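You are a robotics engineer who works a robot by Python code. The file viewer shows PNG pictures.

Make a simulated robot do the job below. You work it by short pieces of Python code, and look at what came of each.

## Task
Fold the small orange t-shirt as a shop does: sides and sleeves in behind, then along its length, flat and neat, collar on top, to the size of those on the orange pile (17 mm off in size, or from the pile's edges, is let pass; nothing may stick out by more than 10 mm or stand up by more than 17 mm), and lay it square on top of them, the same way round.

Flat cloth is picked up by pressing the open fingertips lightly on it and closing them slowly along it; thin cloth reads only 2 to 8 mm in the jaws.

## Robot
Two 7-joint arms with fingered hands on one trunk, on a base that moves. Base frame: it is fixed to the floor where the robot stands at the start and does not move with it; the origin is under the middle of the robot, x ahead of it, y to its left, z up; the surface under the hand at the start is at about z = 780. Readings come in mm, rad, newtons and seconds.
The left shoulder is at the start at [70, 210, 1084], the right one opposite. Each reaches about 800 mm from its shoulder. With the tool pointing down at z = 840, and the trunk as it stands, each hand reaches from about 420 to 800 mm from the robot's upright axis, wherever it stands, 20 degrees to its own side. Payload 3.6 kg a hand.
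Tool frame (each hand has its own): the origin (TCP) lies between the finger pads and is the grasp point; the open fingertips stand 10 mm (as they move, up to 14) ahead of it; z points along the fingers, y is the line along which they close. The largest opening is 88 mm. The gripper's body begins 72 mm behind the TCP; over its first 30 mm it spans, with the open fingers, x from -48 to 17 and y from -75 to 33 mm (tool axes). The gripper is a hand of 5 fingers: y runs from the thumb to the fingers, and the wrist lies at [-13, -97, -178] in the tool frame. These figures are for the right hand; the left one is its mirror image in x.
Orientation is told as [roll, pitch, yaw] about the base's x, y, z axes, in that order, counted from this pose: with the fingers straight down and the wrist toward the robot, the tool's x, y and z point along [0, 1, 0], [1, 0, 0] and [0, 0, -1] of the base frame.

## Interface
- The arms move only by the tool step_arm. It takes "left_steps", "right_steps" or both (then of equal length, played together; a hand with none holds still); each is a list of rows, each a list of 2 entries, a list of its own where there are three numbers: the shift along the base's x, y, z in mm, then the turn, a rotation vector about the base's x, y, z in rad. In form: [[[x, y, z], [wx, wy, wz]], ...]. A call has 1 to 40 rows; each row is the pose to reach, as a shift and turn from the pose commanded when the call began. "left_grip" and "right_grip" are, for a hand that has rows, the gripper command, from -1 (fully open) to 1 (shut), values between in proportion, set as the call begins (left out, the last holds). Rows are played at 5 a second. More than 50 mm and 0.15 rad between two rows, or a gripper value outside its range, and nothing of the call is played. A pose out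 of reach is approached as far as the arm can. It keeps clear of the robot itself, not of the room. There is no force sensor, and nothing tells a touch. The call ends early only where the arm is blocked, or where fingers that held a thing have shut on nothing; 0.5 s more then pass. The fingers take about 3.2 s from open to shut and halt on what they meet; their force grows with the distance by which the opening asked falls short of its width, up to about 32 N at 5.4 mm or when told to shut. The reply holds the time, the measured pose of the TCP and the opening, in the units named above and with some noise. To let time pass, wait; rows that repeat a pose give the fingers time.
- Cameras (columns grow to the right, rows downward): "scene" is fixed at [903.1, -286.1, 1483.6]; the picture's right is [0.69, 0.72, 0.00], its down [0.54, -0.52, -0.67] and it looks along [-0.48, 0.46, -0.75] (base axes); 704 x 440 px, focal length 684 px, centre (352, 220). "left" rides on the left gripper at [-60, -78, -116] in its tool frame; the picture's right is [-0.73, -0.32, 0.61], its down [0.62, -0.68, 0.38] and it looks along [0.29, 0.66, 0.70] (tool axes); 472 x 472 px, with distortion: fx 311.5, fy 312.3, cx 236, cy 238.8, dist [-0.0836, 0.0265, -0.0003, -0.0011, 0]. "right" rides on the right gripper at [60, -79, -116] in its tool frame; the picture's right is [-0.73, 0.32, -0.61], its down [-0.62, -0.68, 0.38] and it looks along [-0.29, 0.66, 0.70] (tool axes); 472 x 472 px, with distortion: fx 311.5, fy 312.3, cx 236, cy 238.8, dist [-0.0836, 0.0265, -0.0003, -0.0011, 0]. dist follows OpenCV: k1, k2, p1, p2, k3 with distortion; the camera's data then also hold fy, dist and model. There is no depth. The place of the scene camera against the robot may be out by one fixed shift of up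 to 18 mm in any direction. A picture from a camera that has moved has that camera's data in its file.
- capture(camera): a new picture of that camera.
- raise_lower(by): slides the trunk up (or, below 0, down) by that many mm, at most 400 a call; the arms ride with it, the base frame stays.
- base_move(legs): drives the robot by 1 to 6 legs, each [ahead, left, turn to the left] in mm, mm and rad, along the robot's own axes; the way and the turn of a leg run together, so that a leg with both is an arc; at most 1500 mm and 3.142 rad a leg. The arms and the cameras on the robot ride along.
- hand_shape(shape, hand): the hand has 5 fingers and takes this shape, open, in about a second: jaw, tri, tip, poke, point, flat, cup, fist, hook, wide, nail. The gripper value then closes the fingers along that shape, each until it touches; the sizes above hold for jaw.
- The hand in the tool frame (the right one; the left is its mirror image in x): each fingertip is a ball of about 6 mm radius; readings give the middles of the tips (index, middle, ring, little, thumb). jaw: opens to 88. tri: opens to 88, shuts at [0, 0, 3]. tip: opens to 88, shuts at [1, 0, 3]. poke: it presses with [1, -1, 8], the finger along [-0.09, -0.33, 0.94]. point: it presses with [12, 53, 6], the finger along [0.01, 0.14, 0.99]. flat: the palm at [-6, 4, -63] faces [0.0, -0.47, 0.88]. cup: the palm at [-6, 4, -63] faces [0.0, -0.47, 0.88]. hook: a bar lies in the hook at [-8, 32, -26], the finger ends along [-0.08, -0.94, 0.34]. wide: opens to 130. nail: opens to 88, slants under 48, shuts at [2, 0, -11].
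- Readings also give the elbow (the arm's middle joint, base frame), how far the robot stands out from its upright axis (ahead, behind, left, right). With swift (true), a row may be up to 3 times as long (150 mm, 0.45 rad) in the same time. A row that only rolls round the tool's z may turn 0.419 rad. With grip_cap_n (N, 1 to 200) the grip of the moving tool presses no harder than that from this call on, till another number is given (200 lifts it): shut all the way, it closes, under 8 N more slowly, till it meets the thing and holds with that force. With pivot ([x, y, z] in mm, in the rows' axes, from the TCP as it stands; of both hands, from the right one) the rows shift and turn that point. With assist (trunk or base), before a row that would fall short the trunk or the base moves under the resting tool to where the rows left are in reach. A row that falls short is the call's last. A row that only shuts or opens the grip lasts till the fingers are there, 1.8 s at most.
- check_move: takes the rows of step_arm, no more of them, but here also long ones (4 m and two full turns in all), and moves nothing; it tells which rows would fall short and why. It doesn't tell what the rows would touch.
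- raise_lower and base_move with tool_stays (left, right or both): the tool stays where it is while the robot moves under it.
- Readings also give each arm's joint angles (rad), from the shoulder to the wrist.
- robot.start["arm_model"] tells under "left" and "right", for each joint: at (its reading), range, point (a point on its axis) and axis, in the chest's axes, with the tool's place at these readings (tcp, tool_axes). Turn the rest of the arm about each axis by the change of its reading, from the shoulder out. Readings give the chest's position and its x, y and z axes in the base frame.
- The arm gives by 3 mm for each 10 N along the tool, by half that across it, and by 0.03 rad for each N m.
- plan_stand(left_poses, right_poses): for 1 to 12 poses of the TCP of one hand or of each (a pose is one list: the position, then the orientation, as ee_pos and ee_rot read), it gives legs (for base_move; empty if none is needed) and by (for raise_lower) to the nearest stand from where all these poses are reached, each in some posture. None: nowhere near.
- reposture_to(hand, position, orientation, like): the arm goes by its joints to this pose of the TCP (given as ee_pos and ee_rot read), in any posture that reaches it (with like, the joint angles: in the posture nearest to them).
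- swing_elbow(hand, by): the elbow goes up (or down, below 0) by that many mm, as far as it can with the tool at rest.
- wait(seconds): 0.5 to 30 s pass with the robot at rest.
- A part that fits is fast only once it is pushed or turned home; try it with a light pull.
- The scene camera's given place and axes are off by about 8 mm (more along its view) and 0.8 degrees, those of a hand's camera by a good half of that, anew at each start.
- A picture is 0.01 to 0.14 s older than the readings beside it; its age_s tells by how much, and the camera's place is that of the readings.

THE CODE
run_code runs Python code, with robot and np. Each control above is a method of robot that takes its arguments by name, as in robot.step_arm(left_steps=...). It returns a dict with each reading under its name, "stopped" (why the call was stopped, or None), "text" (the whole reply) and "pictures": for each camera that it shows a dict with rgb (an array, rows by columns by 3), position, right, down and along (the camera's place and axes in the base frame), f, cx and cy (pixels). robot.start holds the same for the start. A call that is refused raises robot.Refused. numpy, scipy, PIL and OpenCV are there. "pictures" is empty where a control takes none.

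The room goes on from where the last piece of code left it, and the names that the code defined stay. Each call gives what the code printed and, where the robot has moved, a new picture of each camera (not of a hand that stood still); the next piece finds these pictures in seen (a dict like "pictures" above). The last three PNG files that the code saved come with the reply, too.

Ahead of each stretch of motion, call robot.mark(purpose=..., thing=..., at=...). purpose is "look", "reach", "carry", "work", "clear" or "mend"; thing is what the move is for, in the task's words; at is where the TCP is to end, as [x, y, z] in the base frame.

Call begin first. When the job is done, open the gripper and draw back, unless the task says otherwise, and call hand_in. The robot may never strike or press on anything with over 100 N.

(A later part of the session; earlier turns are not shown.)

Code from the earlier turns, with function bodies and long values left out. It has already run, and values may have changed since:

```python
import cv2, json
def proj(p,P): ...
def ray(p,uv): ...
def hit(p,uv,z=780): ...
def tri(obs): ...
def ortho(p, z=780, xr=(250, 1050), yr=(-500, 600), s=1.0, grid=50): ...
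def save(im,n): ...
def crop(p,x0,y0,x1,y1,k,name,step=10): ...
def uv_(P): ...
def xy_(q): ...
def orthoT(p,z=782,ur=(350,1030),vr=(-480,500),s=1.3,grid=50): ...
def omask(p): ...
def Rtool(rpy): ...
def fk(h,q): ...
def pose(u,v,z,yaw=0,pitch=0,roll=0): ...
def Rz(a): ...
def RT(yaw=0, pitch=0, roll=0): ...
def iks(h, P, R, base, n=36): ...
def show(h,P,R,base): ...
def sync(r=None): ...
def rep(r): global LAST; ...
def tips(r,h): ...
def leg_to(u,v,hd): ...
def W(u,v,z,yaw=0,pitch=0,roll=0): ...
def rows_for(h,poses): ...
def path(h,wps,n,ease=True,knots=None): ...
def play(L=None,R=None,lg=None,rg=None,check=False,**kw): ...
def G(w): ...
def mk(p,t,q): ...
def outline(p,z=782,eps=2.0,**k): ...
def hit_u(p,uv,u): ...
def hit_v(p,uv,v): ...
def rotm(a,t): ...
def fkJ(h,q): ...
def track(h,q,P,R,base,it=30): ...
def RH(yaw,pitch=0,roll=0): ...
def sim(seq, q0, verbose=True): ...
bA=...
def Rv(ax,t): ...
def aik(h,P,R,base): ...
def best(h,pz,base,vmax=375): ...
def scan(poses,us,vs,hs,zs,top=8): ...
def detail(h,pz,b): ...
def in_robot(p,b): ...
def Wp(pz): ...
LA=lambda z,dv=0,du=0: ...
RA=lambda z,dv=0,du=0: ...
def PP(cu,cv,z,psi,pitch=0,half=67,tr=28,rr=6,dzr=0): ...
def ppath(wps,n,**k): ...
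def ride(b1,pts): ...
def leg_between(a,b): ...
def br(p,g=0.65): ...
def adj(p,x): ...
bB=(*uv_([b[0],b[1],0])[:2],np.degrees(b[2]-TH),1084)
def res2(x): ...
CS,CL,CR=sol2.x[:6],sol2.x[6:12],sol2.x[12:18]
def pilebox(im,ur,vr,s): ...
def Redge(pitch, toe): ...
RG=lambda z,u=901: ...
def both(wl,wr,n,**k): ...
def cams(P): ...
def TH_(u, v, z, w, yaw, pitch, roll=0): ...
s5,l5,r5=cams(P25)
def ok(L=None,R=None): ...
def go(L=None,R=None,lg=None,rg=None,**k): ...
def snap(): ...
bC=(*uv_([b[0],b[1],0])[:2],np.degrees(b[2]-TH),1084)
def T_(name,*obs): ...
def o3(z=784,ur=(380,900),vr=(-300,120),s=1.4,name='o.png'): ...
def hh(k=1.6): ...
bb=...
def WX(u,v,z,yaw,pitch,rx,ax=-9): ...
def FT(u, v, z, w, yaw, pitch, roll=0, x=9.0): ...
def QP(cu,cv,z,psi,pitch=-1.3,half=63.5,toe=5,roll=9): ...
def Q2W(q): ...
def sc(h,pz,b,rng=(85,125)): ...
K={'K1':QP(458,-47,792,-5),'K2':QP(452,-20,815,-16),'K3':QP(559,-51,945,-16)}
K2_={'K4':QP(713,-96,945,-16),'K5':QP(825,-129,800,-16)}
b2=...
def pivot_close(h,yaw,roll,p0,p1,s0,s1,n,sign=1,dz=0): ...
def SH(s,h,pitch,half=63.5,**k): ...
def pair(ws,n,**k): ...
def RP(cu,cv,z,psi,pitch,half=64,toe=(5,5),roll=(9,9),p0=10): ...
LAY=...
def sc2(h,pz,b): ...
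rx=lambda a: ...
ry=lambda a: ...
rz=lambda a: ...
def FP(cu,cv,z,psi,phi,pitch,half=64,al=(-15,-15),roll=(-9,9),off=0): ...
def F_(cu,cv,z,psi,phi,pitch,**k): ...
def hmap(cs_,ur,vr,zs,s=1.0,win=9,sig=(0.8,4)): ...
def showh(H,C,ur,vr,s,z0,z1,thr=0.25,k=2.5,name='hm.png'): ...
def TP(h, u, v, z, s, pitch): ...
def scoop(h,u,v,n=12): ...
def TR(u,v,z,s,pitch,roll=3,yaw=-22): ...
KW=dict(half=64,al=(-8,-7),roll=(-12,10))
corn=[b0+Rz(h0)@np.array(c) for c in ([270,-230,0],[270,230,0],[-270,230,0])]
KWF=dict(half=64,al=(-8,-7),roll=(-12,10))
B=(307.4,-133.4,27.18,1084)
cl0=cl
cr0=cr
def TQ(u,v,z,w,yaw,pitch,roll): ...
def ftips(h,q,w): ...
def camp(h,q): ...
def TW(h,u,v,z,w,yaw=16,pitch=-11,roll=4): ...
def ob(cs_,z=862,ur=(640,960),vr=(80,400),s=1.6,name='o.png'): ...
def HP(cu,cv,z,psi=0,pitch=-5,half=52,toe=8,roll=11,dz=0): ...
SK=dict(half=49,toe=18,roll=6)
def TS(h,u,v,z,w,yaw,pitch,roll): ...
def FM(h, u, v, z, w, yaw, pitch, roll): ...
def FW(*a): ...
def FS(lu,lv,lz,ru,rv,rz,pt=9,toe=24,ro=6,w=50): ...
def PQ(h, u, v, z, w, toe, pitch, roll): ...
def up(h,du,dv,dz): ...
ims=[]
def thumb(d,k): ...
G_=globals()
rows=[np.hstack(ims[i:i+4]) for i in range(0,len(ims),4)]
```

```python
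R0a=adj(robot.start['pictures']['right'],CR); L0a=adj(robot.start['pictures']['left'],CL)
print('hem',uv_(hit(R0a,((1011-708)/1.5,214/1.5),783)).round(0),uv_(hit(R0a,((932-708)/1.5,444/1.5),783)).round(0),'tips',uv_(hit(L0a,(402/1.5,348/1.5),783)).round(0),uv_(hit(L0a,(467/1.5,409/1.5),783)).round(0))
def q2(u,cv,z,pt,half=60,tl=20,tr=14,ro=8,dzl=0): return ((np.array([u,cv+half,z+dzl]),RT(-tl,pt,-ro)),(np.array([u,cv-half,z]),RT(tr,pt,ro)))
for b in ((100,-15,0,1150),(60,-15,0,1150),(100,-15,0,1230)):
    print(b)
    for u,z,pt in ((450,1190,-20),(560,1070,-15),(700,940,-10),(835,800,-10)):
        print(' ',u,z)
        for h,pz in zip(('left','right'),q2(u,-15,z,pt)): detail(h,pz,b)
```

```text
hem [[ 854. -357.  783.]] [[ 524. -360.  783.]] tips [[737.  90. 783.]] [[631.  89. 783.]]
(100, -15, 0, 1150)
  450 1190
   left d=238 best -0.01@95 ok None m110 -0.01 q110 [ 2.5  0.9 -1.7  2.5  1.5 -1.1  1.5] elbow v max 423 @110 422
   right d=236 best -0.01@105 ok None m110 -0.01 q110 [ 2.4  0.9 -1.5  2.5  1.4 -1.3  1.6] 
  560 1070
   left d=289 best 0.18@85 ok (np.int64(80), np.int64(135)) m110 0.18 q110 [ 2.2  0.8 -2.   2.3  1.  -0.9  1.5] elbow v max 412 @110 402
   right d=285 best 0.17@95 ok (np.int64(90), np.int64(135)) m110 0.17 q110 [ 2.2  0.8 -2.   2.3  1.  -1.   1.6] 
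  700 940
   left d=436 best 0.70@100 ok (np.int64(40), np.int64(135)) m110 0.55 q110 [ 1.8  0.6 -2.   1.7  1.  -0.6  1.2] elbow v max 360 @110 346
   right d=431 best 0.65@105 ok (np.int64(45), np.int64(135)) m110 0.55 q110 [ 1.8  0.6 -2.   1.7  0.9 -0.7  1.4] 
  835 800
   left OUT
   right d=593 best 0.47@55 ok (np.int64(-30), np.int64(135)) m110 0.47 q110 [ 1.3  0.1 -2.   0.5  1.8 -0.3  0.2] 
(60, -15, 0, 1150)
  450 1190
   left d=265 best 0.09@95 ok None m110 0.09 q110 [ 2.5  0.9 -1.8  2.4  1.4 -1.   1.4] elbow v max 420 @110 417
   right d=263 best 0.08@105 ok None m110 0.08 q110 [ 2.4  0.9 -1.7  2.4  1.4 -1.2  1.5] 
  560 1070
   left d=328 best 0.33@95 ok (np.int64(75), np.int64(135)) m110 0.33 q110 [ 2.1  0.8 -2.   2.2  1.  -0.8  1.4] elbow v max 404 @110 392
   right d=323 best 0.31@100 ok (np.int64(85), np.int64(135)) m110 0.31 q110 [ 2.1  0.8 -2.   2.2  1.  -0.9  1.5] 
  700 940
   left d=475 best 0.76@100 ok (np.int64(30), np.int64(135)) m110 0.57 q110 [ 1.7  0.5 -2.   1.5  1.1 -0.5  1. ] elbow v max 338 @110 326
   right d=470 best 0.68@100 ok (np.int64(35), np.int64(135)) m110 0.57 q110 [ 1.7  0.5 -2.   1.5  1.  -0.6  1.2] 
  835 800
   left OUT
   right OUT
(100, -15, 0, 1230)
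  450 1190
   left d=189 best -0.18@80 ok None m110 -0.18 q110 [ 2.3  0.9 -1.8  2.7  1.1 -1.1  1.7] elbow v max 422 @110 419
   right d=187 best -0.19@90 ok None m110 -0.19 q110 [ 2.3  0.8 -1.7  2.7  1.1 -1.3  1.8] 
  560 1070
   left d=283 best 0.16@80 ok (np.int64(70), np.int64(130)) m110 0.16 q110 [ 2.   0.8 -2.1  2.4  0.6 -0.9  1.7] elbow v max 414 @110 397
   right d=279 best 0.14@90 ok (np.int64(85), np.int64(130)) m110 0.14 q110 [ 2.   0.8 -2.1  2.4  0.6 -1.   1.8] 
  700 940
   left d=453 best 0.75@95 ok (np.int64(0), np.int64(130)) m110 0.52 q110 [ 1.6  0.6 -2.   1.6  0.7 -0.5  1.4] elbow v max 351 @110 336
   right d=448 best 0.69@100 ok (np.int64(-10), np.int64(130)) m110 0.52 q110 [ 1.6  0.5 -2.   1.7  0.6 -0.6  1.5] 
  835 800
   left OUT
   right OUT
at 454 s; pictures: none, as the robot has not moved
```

```python
for b,pts in (((40,-15,0,1250),((425,1230,-5),(450,1180,-5),(520,1110,-5))),((40,-15,0,1150),((425,1230,-10),(450,1180,-10),(520,1110,-10),(620,1010,-10),(720,910,-15))),((40,-15,0,1020),((620,1010,-15),(720,910,-20),(835,800,-28))),((110,-15,0,1050),((720,910,-15),(835,800,-15),(835,800,-25)))):
    print(b)
    for u,z,pt in pts:
        print(' ',u,z,pt)
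        for h,pz in zip(('left','right'),q2(u,-15,z,pt,tl=14)): detail(h,pz,b)
ride((40,-15,0),[(790,322,0),(800,202,0),(484,310,0),(714,-164,0)])
```

```text
(40, -15, 0, 1250)
  425 1230 -5
   left d=275 best 0.13@105 ok (np.int64(105), np.int64(135)) m110 0.13 q110 [ 2.3  0.8 -1.8  2.4  1.5 -1.2  1.5] elbow v max 399 @110 396
   right d=275 best 0.13@105 ok (np.int64(105), np.int64(135)) m110 0.13 q110 [ 2.3  0.8 -1.8  2.4  1.5 -1.2  1.5] 
  450 1180 -5
   left d=275 best 0.13@100 ok (np.int64(100), np.int64(140)) m110 0.13 q110 [ 2.2  0.8 -1.9  2.4  1.3 -1.1  1.5] elbow v max 399 @110 392
   right d=274 best 0.13@100 ok (np.int64(100), np.int64(140)) m110 0.13 q110 [ 2.2  0.8 -1.9  2.4  1.3 -1.1  1.5] 
  520 1110 -5
   left d=325 best 0.32@100 ok (np.int64(85), np.int64(135)) m110 0.32 q110 [ 2.   0.7 -2.   2.2  1.1 -1.   1.5] elbow v max 390 @110 377
   right d=325 best 0.32@100 ok (np.int64(85), np.int64(135)) m110 0.32 q110 [ 2.   0.7 -2.   2.2  1.1 -1.   1.5] 
(40, -15, 0, 1150)
  425 1230 -10
   left d=322 best 0.26@120 ok (np.int64(110), np.int64(125)) m110 0.17 q110 [ 2.5  0.8 -1.7  2.2  1.7 -1.2  1.3] elbow v max 394 @110 393
   right d=322 best 0.26@120 ok (np.int64(110), np.int64(125)) m110 0.17 q110 [ 2.5  0.8 -1.7  2.2  1.7 -1.2  1.3] 
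  450 1180 -10
   left d=306 best 0.25@110 ok (np.int64(100), np.int64(130)) m110 0.25 q110 [ 2.4  0.8 -1.8  2.3  1.5 -1.1  1.4] elbow v max 397 @110 395
   right d=306 best 0.25@110 ok (np.int64(100), np.int64(130)) m110 0.25 q110 [ 2.4  0.8 -1.8  2.3  1.5 -1.1  1.4] 
  520 1110 -10
   left d=331 best 0.34@105 ok (np.int64(90), np.int64(140)) m110 0.34 q110 [ 2.2  0.8 -1.9  2.2  1.3 -1.   1.4] elbow v max 392 @110 384
   right d=331 best 0.34@105 ok (np.int64(90), np.int64(140)) m110 0.34 q110 [ 2.2  0.8 -1.9  2.2  1.3 -1.   1.4] 
  620 1010 -10
   left d=408 best 0.58@110 ok (np.int64(65), np.int64(135)) m110 0.58 q110 [ 1.9  0.6 -2.   1.8  1.  -0.8  1.3] elbow v max 366 @110 354
   right d=408 best 0.58@110 ok (np.int64(65), np.int64(135)) m110 0.58 q110 [ 1.9  0.6 -2.   1.8  1.  -0.8  1.3] 
  720 910 -15
   left d=502 best 0.79@95 ok (np.int64(-15), np.int64(135)) m110 0.58 q110 [ 1.6  0.4 -2.   1.4  0.9 -0.5  1.3] elbow v max 315 @110 304
   right d=502 best 0.79@95 ok (np.int64(-15), np.int64(135)) m110 0.58 q110 [ 1.6  0.4 -2.   1.4  0.9 -0.5  1.3] 
(40, -15, 0, 1020)
  620 1010 -15
   left d=416 best 0.56@110 ok (np.int64(75), np.int64(140)) m110 0.56 q110 [ 2.2  0.6 -1.9  1.8  1.3 -0.9  1.1] elbow v max 364 @110 356
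   right d=416 best 0.56@110 ok (np.int64(75), np.int64(140)) m110 0.56 q110 [ 2.2  0.6 -1.9  1.8  1.3 -0.9  1.1] 
  720 910 -20
   left d=481 best 0.72@100 ok (np.int64(25), np.int64(135)) m110 0.61 q110 [ 1.9  0.5 -2.   1.5  1.  -0.6  1.2] elbow v max 331 @110 321
   right d=481 best 0.72@100 ok (np.int64(25), np.int64(135)) m110 0.61 q110 [ 1.9  0.5 -2.   1.5  1.  -0.6  1.2] 
  835 800 -28
   left d=589 best 0.55@75 ok (np.int64(-30), np.int64(140)) m110 0.54 q110 [ 1.5  0.1 -1.9  0.6  1.5 -0.2  0.5] elbow v max 215 @110 211
   right d=589 best 0.55@75 ok (np.int64(-30), np.int64(140)) m110 0.54 q110 [ 1.5  0.1 -1.9  0.6  1.5 -0.2  0.5] 
(110, -15, 0, 1050)
  720 910 -15
   left d=424 best 0.64@105 ok (np.int64(55), np.int64(135)) m110 0.57 q110 [ 1.9  0.6 -2.   1.8  0.9 -0.7  1.4] elbow v max 361 @110 349
   right d=424 best 0.64@105 ok (np.int64(55), np.int64(135)) m110 0.57 q110 [ 1.9  0.6 -2.   1.8  0.9 -0.7  1.4] 
  835 800 -15
   left d=548 best 0.76@90 ok (np.int64(-20), np.int64(135)) m110 0.60 q110 [ 1.6  0.3 -2.   1.   1.1 -0.4  0.9] elbow v max 275 @110 266
   right d=548 best 0.76@90 ok (np.int64(-20), np.int64(135)) m110 0.60 q110 [ 1.6  0.3 -2.   1.   1.1 -0.4  0.9] 
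  835 800 -25
   left d=532 best 0.82@90 ok (np.int64(-20), np.int64(135)) m110 0.58 q110 [ 1.5  0.4 -2.   1.2  0.4 -0.4  1.6] elbow v max 294 @110 284
   right d=532 best 0.82@90 ok (np.int64(-20), np.int64(135)) m110 0.58 q110 [ 1.5  0.4 -2.   1.2  0.4 -0.4  1.6] 
0.0 [ 307. -133.] 27 [[790.0, 322.0], [800.0, 202.0], [484.0, 310.0], [714.0, -164.0]]
0.2 [ 250. -120.] 22 [[773.0, 288.0], [772.0, 167.0], [468.0, 305.0], [652.0, -189.0]]
0.4 [ 194. -101.] 16 [[754.0, 255.0], [741.0, 135.0], [451.0, 301.0], [587.0, -208.0]]
0.6 [140. -78.] 11 [[731.0, 224.0], [707.0, 106.0], [434.0, 298.0], [522.0, -221.0]]
0.8 [ 89. -49.] 5 [[705.0, 196.0], [670.0, 80.0], [417.0, 298.0], [455.0, -228.0]]
1.0 [ 40. -15.] 0 [[677.0, 170.0], [631.0, 58.0], [400.0, 299.0], [388.0, -228.0]]
at 454 s; pictures: none, as the robot has not moved
```

```python
mk('mend','small orange t-shirt',(775,250,1290))
L=path('left',[W(830,316,1150,-22,-20,-8),W(772,310,1183,-22,-20,-8)],9); R=path('right',[W(842,196,1150,14,-19,9),W(778,190,1173,14,-19,9)],9)
r=go(L,R)
r=robot.raise_lower(by=115); rep(r); sync(r)
P=snap(); cs,cl,cr=cams(P); hh(); crop(br(cs),500,0,704,330,3,'s.png')
print(r['left_fingertips'],r['right_fingertips'])
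```

```text
t 456.3 stopped None
left uvz [ 770.6  309.3 1183.1] rpy [ -8.  -19.6 -22. ] open 0.0 elbow [ 375.  371. 1204.] q [1.895, 0.829, -1.471, 1.276, 2.171, -1.075, -0.382]
right uvz [ 777.9  190.2 1173.7] rpy [  9.1 -19.   14. ] open 0.0 elbow [ 659. -179. 1344.] q [2.381, 0.059, -1.955, 1.541, 1.386, -1.239, 1.778]
base [ 307.4 -133.4] 27.18 chest z 1128.7 out [660.0, 270.0, 480.0, 270.0]
  err left [-1.4 -0.7  0.1] tips [[-5.5, 2.8, 3.8], [9.2, -2.1, 1.9], [22.7, -1.2, -0.4], [35.2, -0.2, -9.4], [2.1, -1.7, 1.3]]
  err right [-0.1  0.2  0.7] tips [[5.4, 1.8, 3.2], [-9.0, 1.8, 2.8], [-21.9, -3.4, -0.4], [-35.8, -0.6, -10.2], [1.4, -10.7, 2.1]]
t 458.4 stopped None
left uvz [ 771.1  309.7 1297.4] rpy [ -8.1 -19.6 -22. ] open 0.0 elbow [ 374.  371. 1320.] q [1.897, 0.831, -1.48, 1.278, 2.178, -1.068, -0.386]
right uvz [ 777.6  190.2 1288.1] rpy [  9.1 -19.   14. ] open 0.0 elbow [ 659. -179. 1460.] q [2.381, 0.059, -1.955, 1.546, 1.384, -1.241, 1.782]
base [ 307.4 -133.4] 27.18 chest z 1244.3 out [660.0, 270.0, 480.0, 270.0]
[[-5.5, 2.8, 3.8], [9.2, -2.1, 1.9], [22.7, -1.2, -0.4], [35.2, -0.2, -9.4], [2.1, -1.7, 1.3]] [[5.4, 1.8, 3.2], [-9.0, 1.8, 2.8], [-21.9, -3.4, -0.4], [-35.8, -0.6, -10.2], [1.4, -10.7, 2.1]]
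at 458 s; pictures: scene, right, left, h.png, s.png
```

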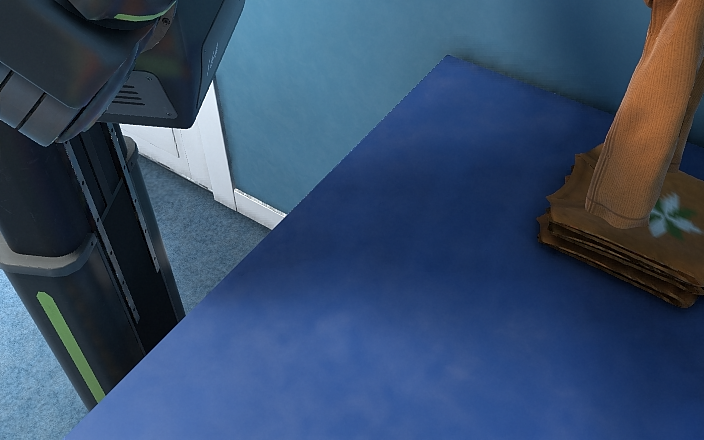

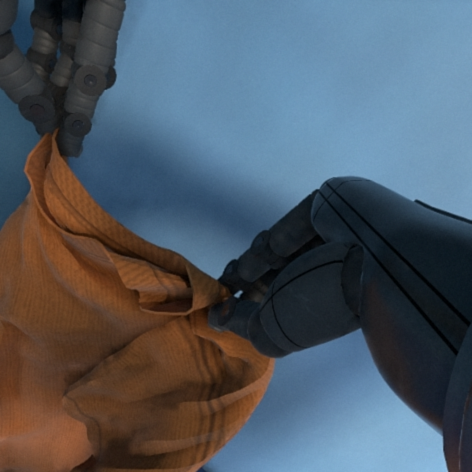

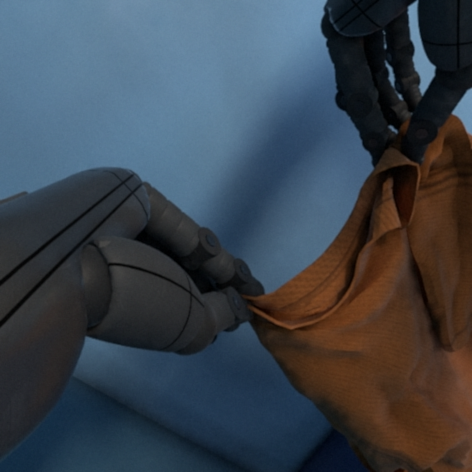

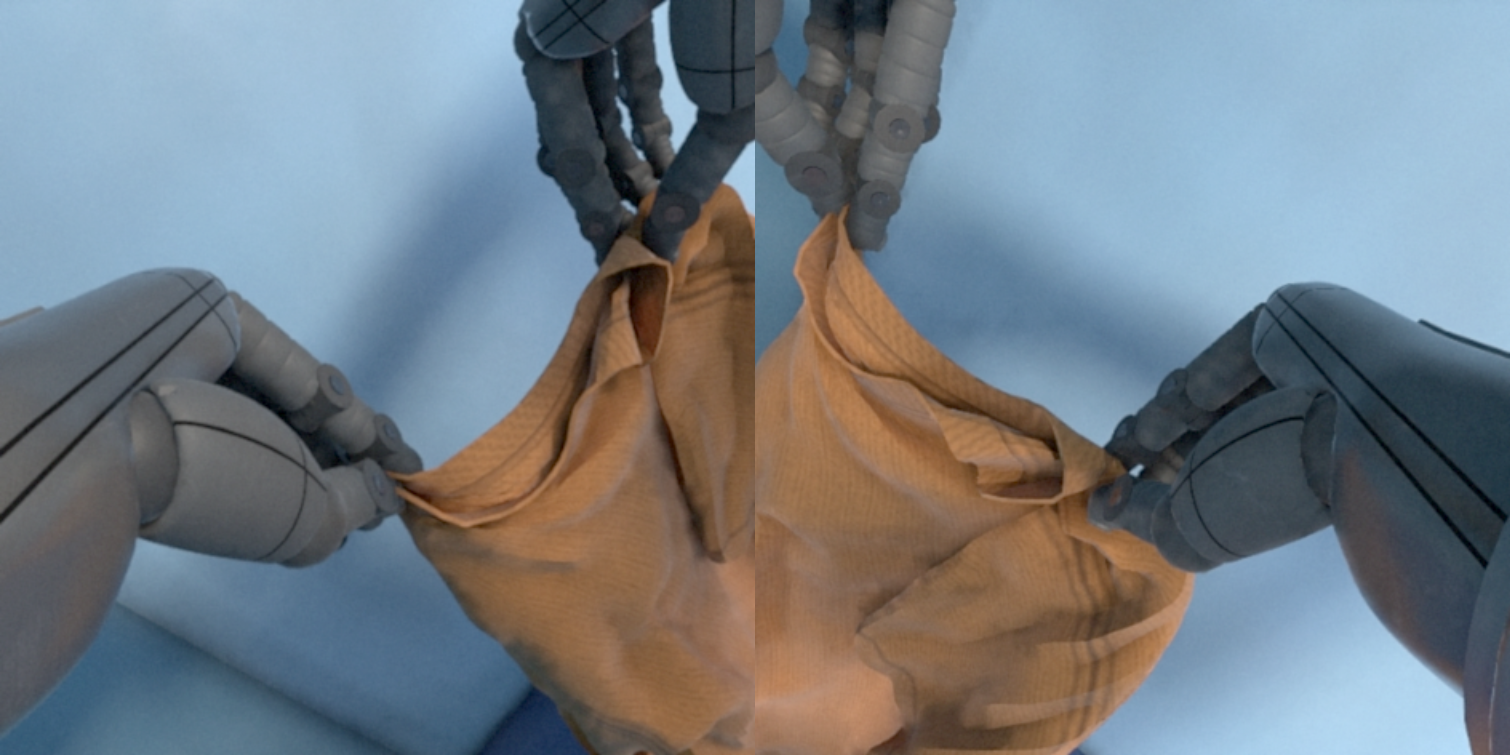

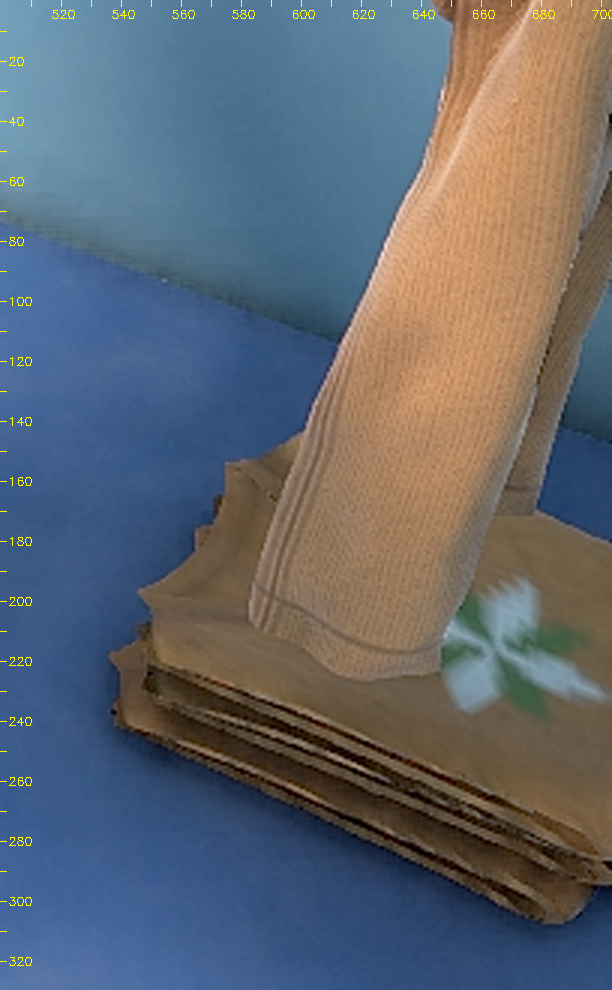

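```python
mk('mend','small orange t-shirt',(635,115,1292))
lg=leg_to(50,-15,0); print(lg)
r=robot.base_move(legs=[lg]); rep(r); sync(r)
P=snap(); cs,cl,cr=cams(P); hh()
print(r['left_fingertips'],r['right_fingertips'])
```

```text
[-224.53341475746822, 177.18654475919075, -0.4743245020046974]
t 461.2 stopped None
left uvz [ 672.2  161.2 1297.3] rpy [ -8.1 -19.5 -49.8] open 0.0 elbow [ 349.  402. 1320.] q [1.899, 0.831, -1.48, 1.281, 2.176, -1.068, -0.382]
right uvz [ 622.7   53.  1288.1] rpy [  9.1 -18.9 -13.8] open 0.0 elbow [ 346. -218. 1460.] q [2.381, 0.061, -1.955, 1.546, 1.384, -1.239, 1.78]
base [ 56.5 -12.5] -0.73 chest z 1244.3 out [660.0, 270.0, 480.0, 270.0]
[[-6.3, 2.2, 3.0], [9.2, -2.1, 1.9], [22.7, -1.2, -0.4], [35.2, -0.2, -9.4], [1.8, 0.5, 1.1]] [[5.4, 1.8, 3.2], [-9.0, 1.8, 2.8], [-21.9, -3.4, -0.4], [-35.8, -0.6, -10.2], [1.4, -10.7, 2.1]]
at 461 s; pictures: scene, right, left, h.png
```

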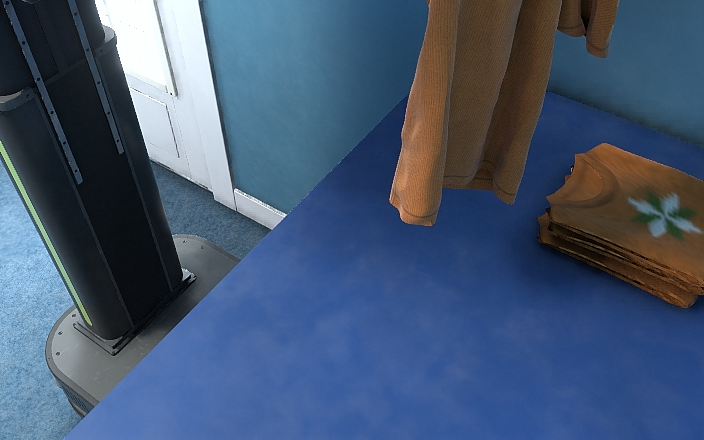

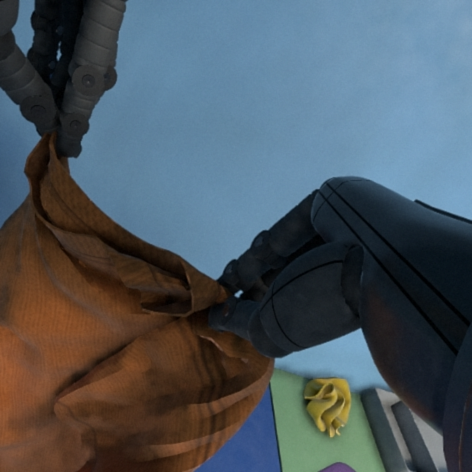

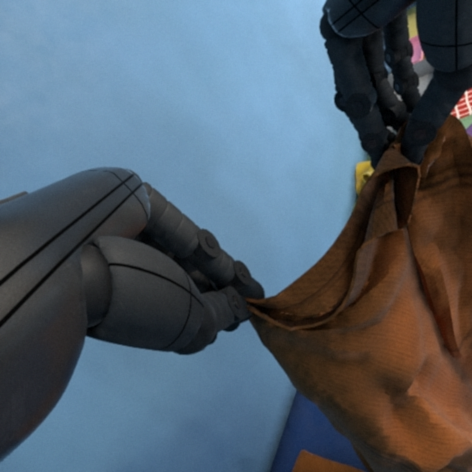

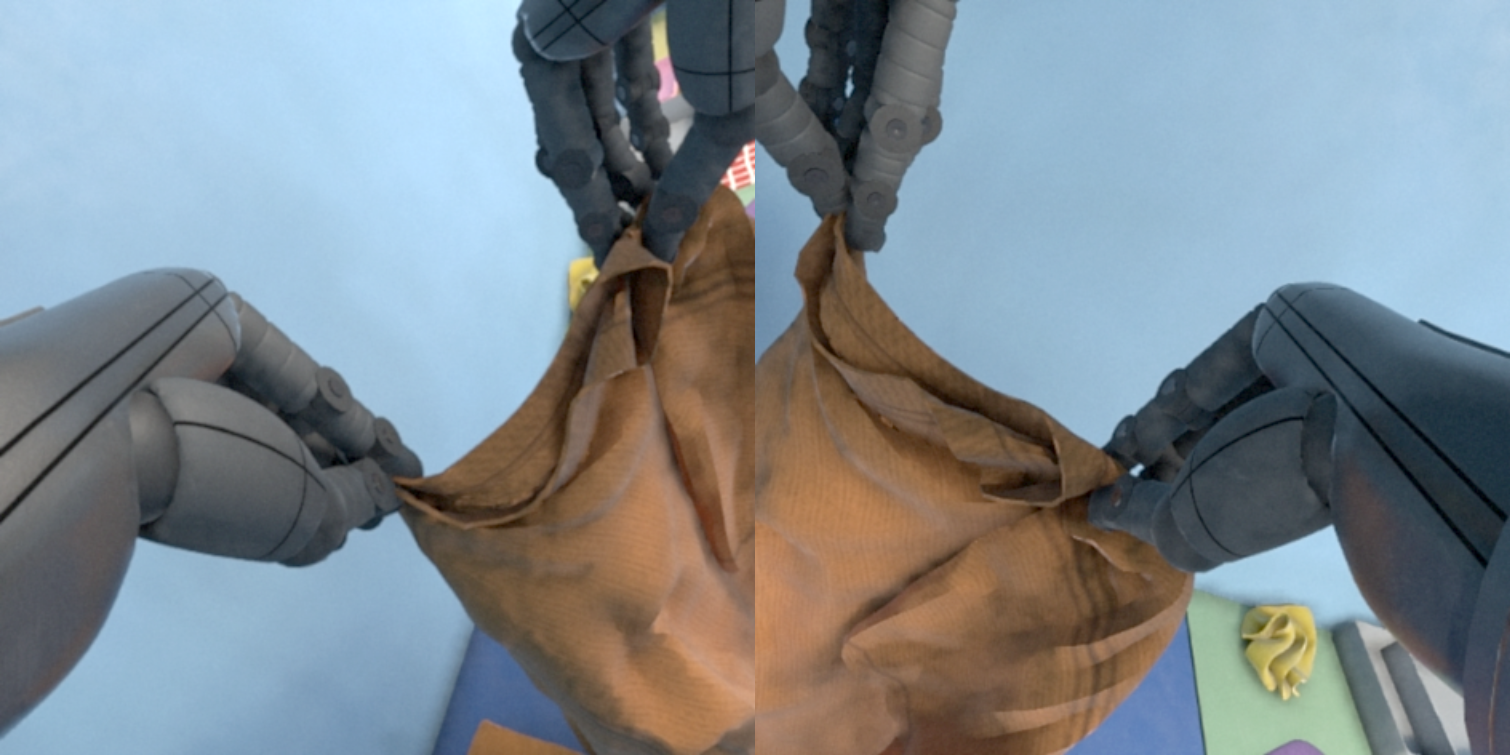

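```python
crop(br(cs),360,0,640,250,4,'s.png')
for p in ((390,200),(410,224),(434,225),(443,188),(470,189),(492,190),(500,203),(514,203)):
    print(p,[uv_(hit(cs,p,z)).round(0)[:2].tolist() for z in (860,875,890)])
```

```text
(390, 200) [[[531.0, 50.0, 860.0]], [[538.0, 37.0, 875.0]], [[545.0, 25.0, 890.0]]]
(410, 224) [[[572.0, 29.0, 860.0]], [[578.0, 17.0, 875.0]], [[584.0, 5.0, 890.0]]]
(434, 225) [[[597.0, 44.0, 860.0]], [[603.0, 32.0, 875.0]], [[608.0, 19.0, 890.0]]]
(443, 188) [[[576.0, 105.0, 860.0]], [[582.0, 91.0, 875.0]], [[588.0, 78.0, 890.0]]]
(470, 189) [[[605.0, 123.0, 860.0]], [[610.0, 108.0, 875.0]], [[616.0, 94.0, 890.0]]]
(492, 190) [[[629.0, 137.0, 860.0]], [[634.0, 122.0, 875.0]], [[639.0, 108.0, 890.0]]]
(500, 203) [[[648.0, 122.0, 860.0]], [[652.0, 108.0, 875.0]], [[656.0, 93.0, 890.0]]]
(514, 203) [[[662.0, 131.0, 860.0]], [[666.0, 117.0, 875.0]], [[670.0, 103.0, 890.0]]]
at 461 s; pictures: s.png
```

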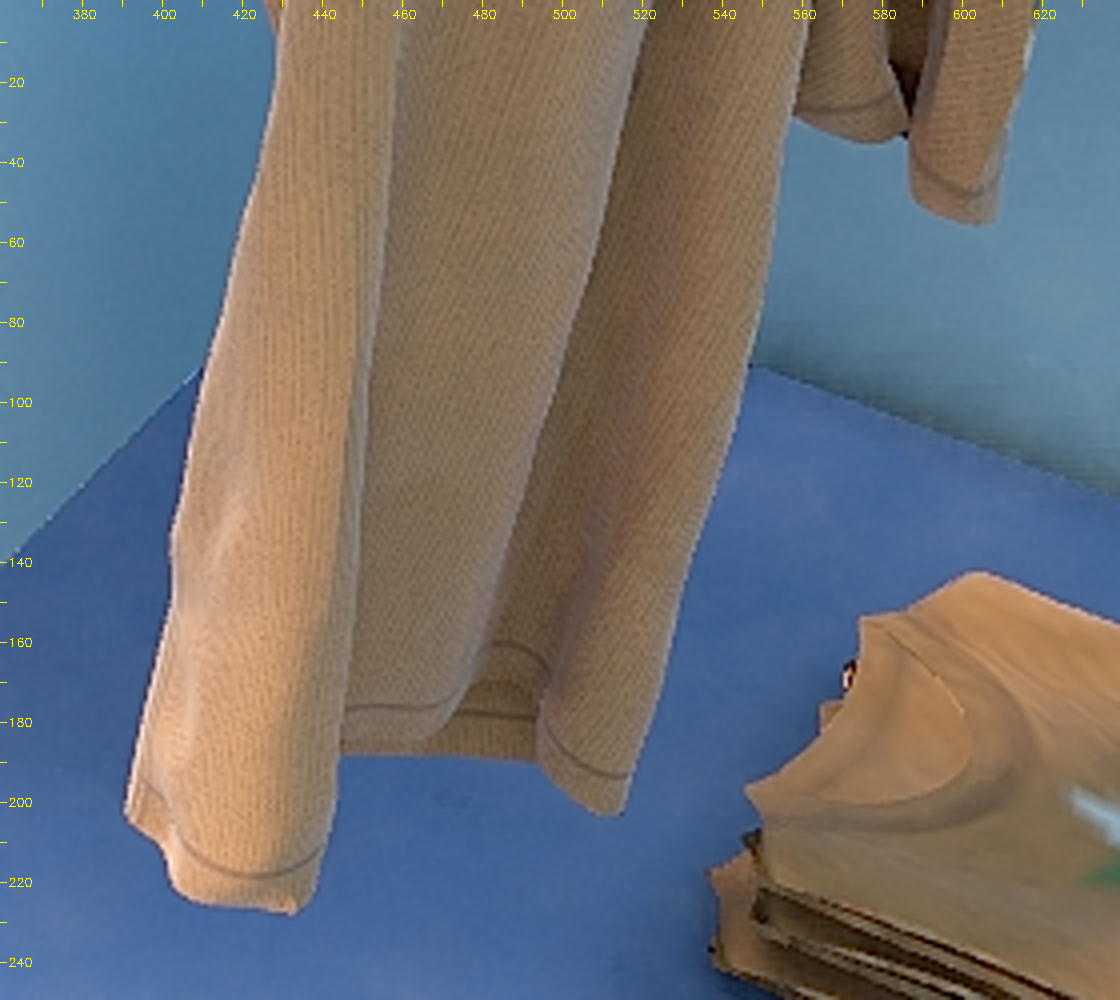

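```python
def HQ(cu,cv,z,psi,pt,half=60,tl=18,tr=14,ro=8,dzl=8):
    l=np.array([-np.sin(np.radians(psi)),np.cos(np.radians(psi))])
    return [W(cu+half*l[0],cv+half*l[1],z+dzl/2,psi-tl,pt,-ro),W(cu-half*l[0],cv-half*l[1],z-dzl/2,psi+tr,pt,ro)]
mk('mend','small orange t-shirt',(462,-32,1240))
L,R=pair([HQ(550,35,1275,-16,-15),HQ(462,-32,1240,-7,-10)],16)
r=go(L,R)
P=snap(); cs,cl,cr=cams(P); hh(); crop(br(cs),120,0,460,330,3,'s.png')
print(r['left_fingertips'])
```

```text
t 465.7 stopped None
left uvz [ 469.5   26.9 1243.9] rpy [ -7.8 -10.1 -25.2] open 0.0 elbow [ 313.  401. 1388.] q [2.264, 0.826, -1.696, 2.307, 1.468, -1.061, 1.253]
right uvz [ 453.9  -92.3 1236.3] rpy [  8.  -10.3   6.8] open 0.0 elbow [ 263. -427. 1429.] q [2.531, 0.803, -1.92, 2.428, 1.438, -1.127, 1.618]
base [ 56.5 -12.5] -0.73 chest z 1244.3 out [450.0, 270.0, 480.0, 480.0]
  err left [ 0.2 -0.7 -0.1] tips [[-6.3, 2.0, 4.4], [9.2, -2.1, 1.9], [22.7, -1.2, -0.4], [35.2, -0.2, -9.4], [1.5, 0.1, 0.7]]
  err right [-0.8 -0.8  0.3] tips [[5.4, 1.8, 3.2], [-9.0, 1.8, 2.8], [-21.9, -3.4, -0.4], [-35.8, -0.6, -10.2], [1.4, -10.7, 2.1]]
[[-6.3, 2.0, 4.4], [9.2, -2.1, 1.9], [22.7, -1.2, -0.4], [35.2, -0.2, -9.4], [1.5, 0.1, 0.7]]
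at 466 s; pictures: scene, right, left, h.png, s.png
```

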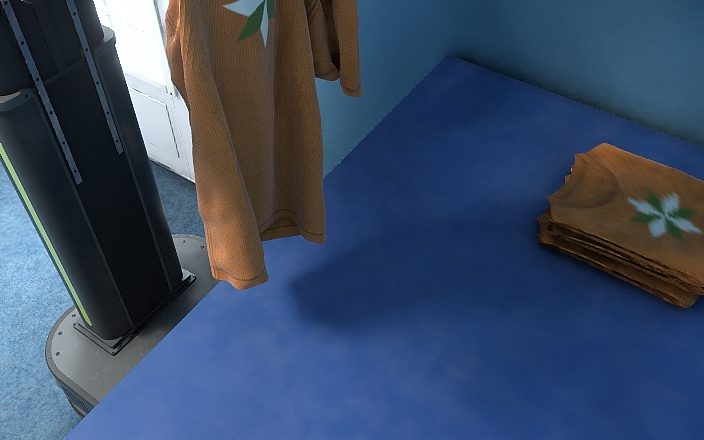

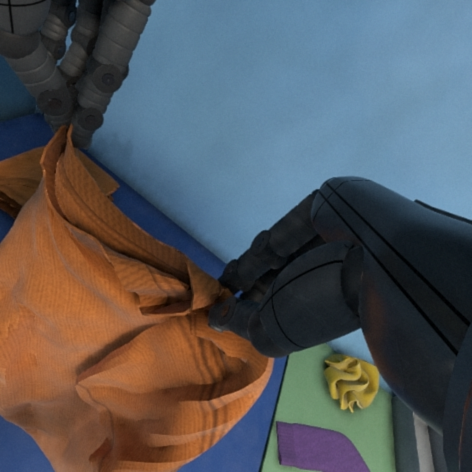

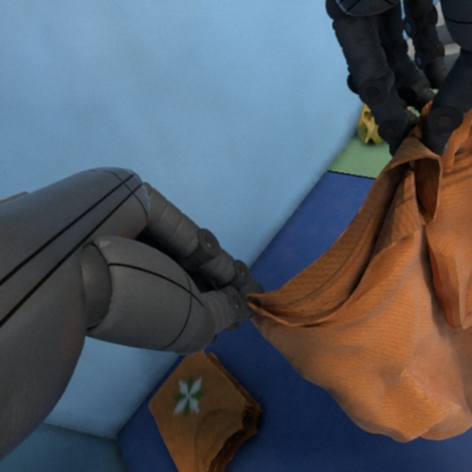

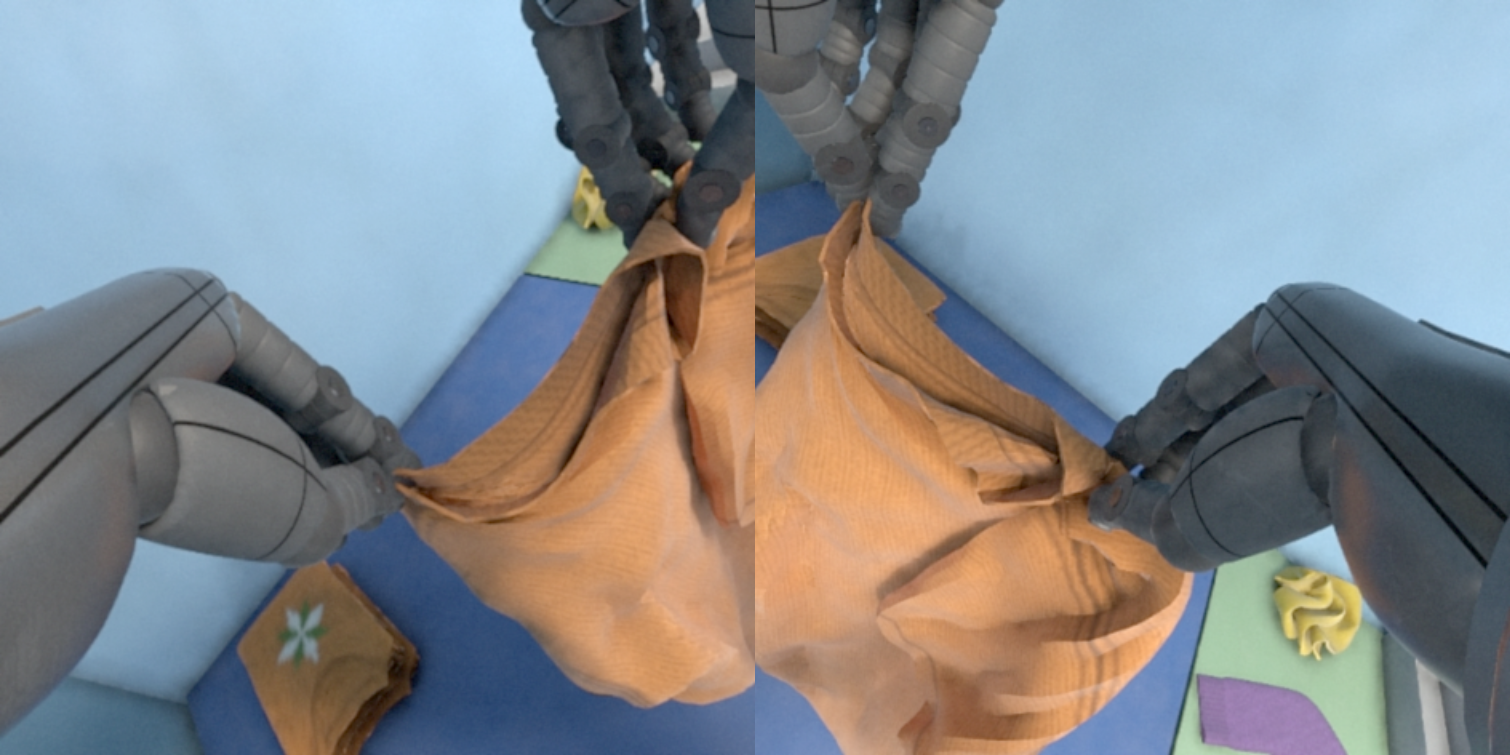

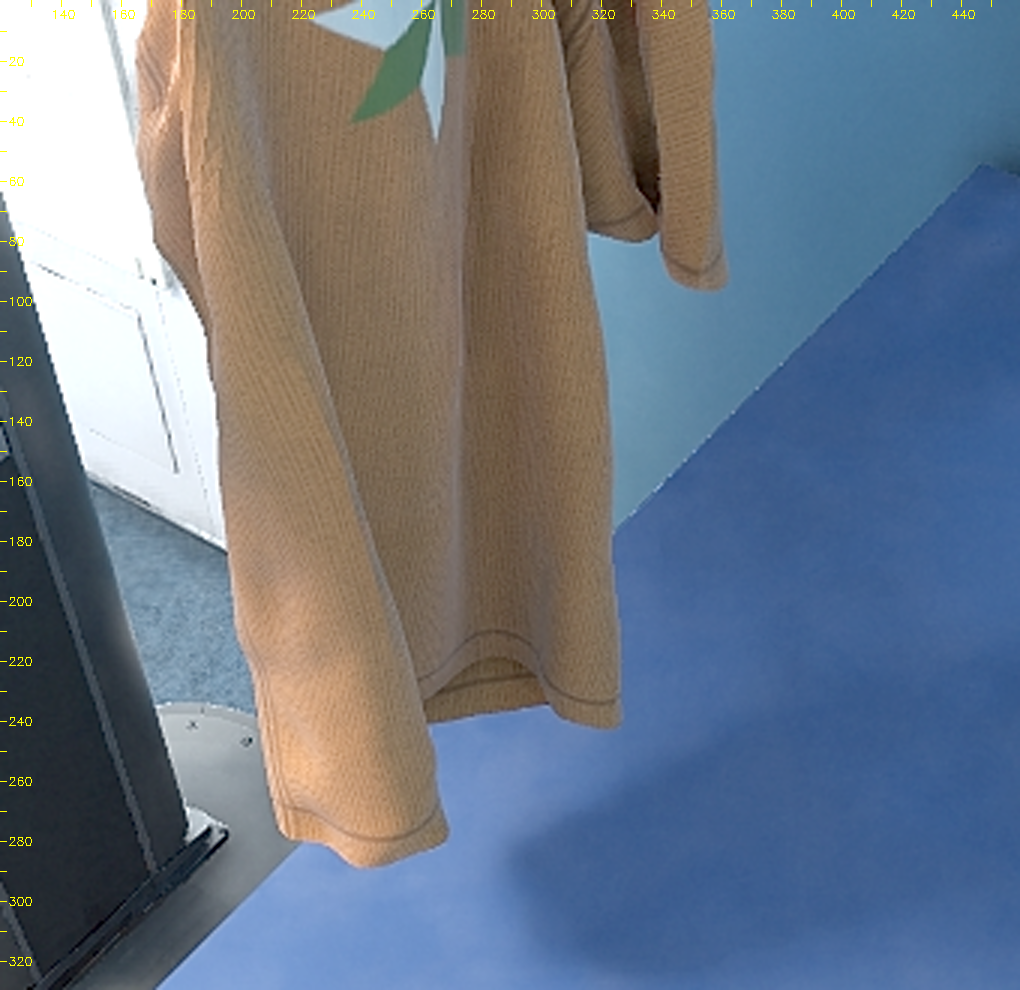

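```python
for p in ((212,278),(243,288),(268,276),(262,232),(285,218),(303,235),(326,241),(262,240)):
    print(p,[uv_(hit(cs,p,z)).round(0)[:2].tolist() for z in (805,820,835)])
for p in ((315,77),(335,79),(342,93),(361,95)):
    print('sleeve',p,[uv_(hit(cs,p,z)).round(0)[:2].tolist() for z in (990,1010,1030,1050)])
for p in ((265,46),(236,40)):
    print('star',p,[uv_(hit(cs,p,z)).round(0)[:2].tolist() for z in (1040,1060,1080)])
```

```text
(212, 278) [[[393.0, -140.0, 805.0]], [[402.0, -147.0, 820.0]], [[412.0, -155.0, 835.0]]]
(243, 288) [[[434.0, -131.0, 805.0]], [[443.0, -138.0, 820.0]], [[452.0, -145.0, 835.0]]]
(268, 276) [[[448.0, -99.0, 805.0]], [[457.0, -107.0, 820.0]], [[465.0, -115.0, 835.0]]]
(262, 232) [[[397.0, -47.0, 805.0]], [[406.0, -56.0, 820.0]], [[416.0, -66.0, 835.0]]]
(285, 218) [[[407.0, -11.0, 805.0]], [[416.0, -21.0, 820.0]], [[425.0, -31.0, 835.0]]]
(303, 235) [[[444.0, -21.0, 805.0]], [[453.0, -31.0, 820.0]], [[461.0, -41.0, 835.0]]]
(326, 241) [[[475.0, -13.0, 805.0]], [[483.0, -23.0, 820.0]], [[490.0, -33.0, 835.0]]]
(262, 240) [[[405.0, -58.0, 805.0]], [[415.0, -67.0, 820.0]], [[424.0, -76.0, 835.0]]]
sleeve (315, 77) [[[412.0, 63.0, 990.0]], [[428.0, 42.0, 1010.0]], [[445.0, 20.0, 1030.0]], [[461.0, -1.0, 1050.0]]]
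sleeve (335, 79) [[[434.0, 73.0, 990.0]], [[449.0, 51.0, 1010.0]], [[465.0, 30.0, 1030.0]], [[481.0, 8.0, 1050.0]]]
sleeve (342, 93) [[[456.0, 56.0, 990.0]], [[470.0, 35.0, 1010.0]], [[485.0, 14.0, 1030.0]], [[500.0, -8.0, 1050.0]]]
sleeve (361, 95) [[[476.0, 65.0, 990.0]], [[490.0, 44.0, 1010.0]], [[504.0, 22.0, 1030.0]], [[518.0, 0.0, 1050.0]]]
star (265, 46) [[[373.0, 25.0, 1040.0]], [[393.0, 3.0, 1060.0]], [[413.0, -20.0, 1080.0]]]
star (236, 40) [[[338.0, 16.0, 1040.0]], [[360.0, -6.0, 1060.0]], [[382.0, -28.0, 1080.0]]]
at 466 s; pictures: none, as the robot has not moved
```

```python
mk('mend','small orange t-shirt',(650,-5,1050))
L,R=pair([HQ(490,-22,1200,-5,-10),HQ(570,-10,1130,-3,-10),HQ(660,0,1050,-3,-12)],16)
r=go(L,R)
P=snap(); cs,cl,cr=cams(P); hh(); crop(br(cs),180,0,600,400,2.5,'s.png')
print(r['left_fingertips'])
```

```text
t 469.4 stopped None
left uvz [ 662.9   59.4 1053.8] rpy [ -8.  -11.9 -21.4] open 0.0 elbow [ 383.  368. 1286.] q [1.785, 0.688, -1.972, 1.765, 0.967, -0.614, 1.157]
right uvz [ 656.   -60.5 1046.3] rpy [  8.2 -11.8  11.2] open 0.0 elbow [ 394. -353. 1318.] q [1.897, 0.501, -2.138, 1.787, 0.794, -0.709, 1.628]
base [ 56.5 -12.5] -0.73 chest z 1242.8 out [640.0, 270.0, 460.0, 410.0]
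  err left [-0.3 -0.6 -0.2] tips [[-6.3, 2.0, 4.4], [9.2, -2.1, 1.9], [22.7, -1.2, -0.4], [35.2, -0.2, -9.4], [1.5, 0.1, 0.7]]
  err right [-0.9 -0.6  0.3] tips [[5.4, 1.8, 3.2], [-9.0, 1.8, 2.8], [-21.9, -3.4, -0.4], [-35.8, -0.6, -10.2], [1.4, -10.7, 2.1]]
[[-6.3, 2.0, 4.4], [9.2, -2.1, 1.9], [22.7, -1.2, -0.4], [35.2, -0.2, -9.4], [1.5, 0.1, 0.7]]
at 469 s; pictures: scene, right, left, h.png, s.png
```

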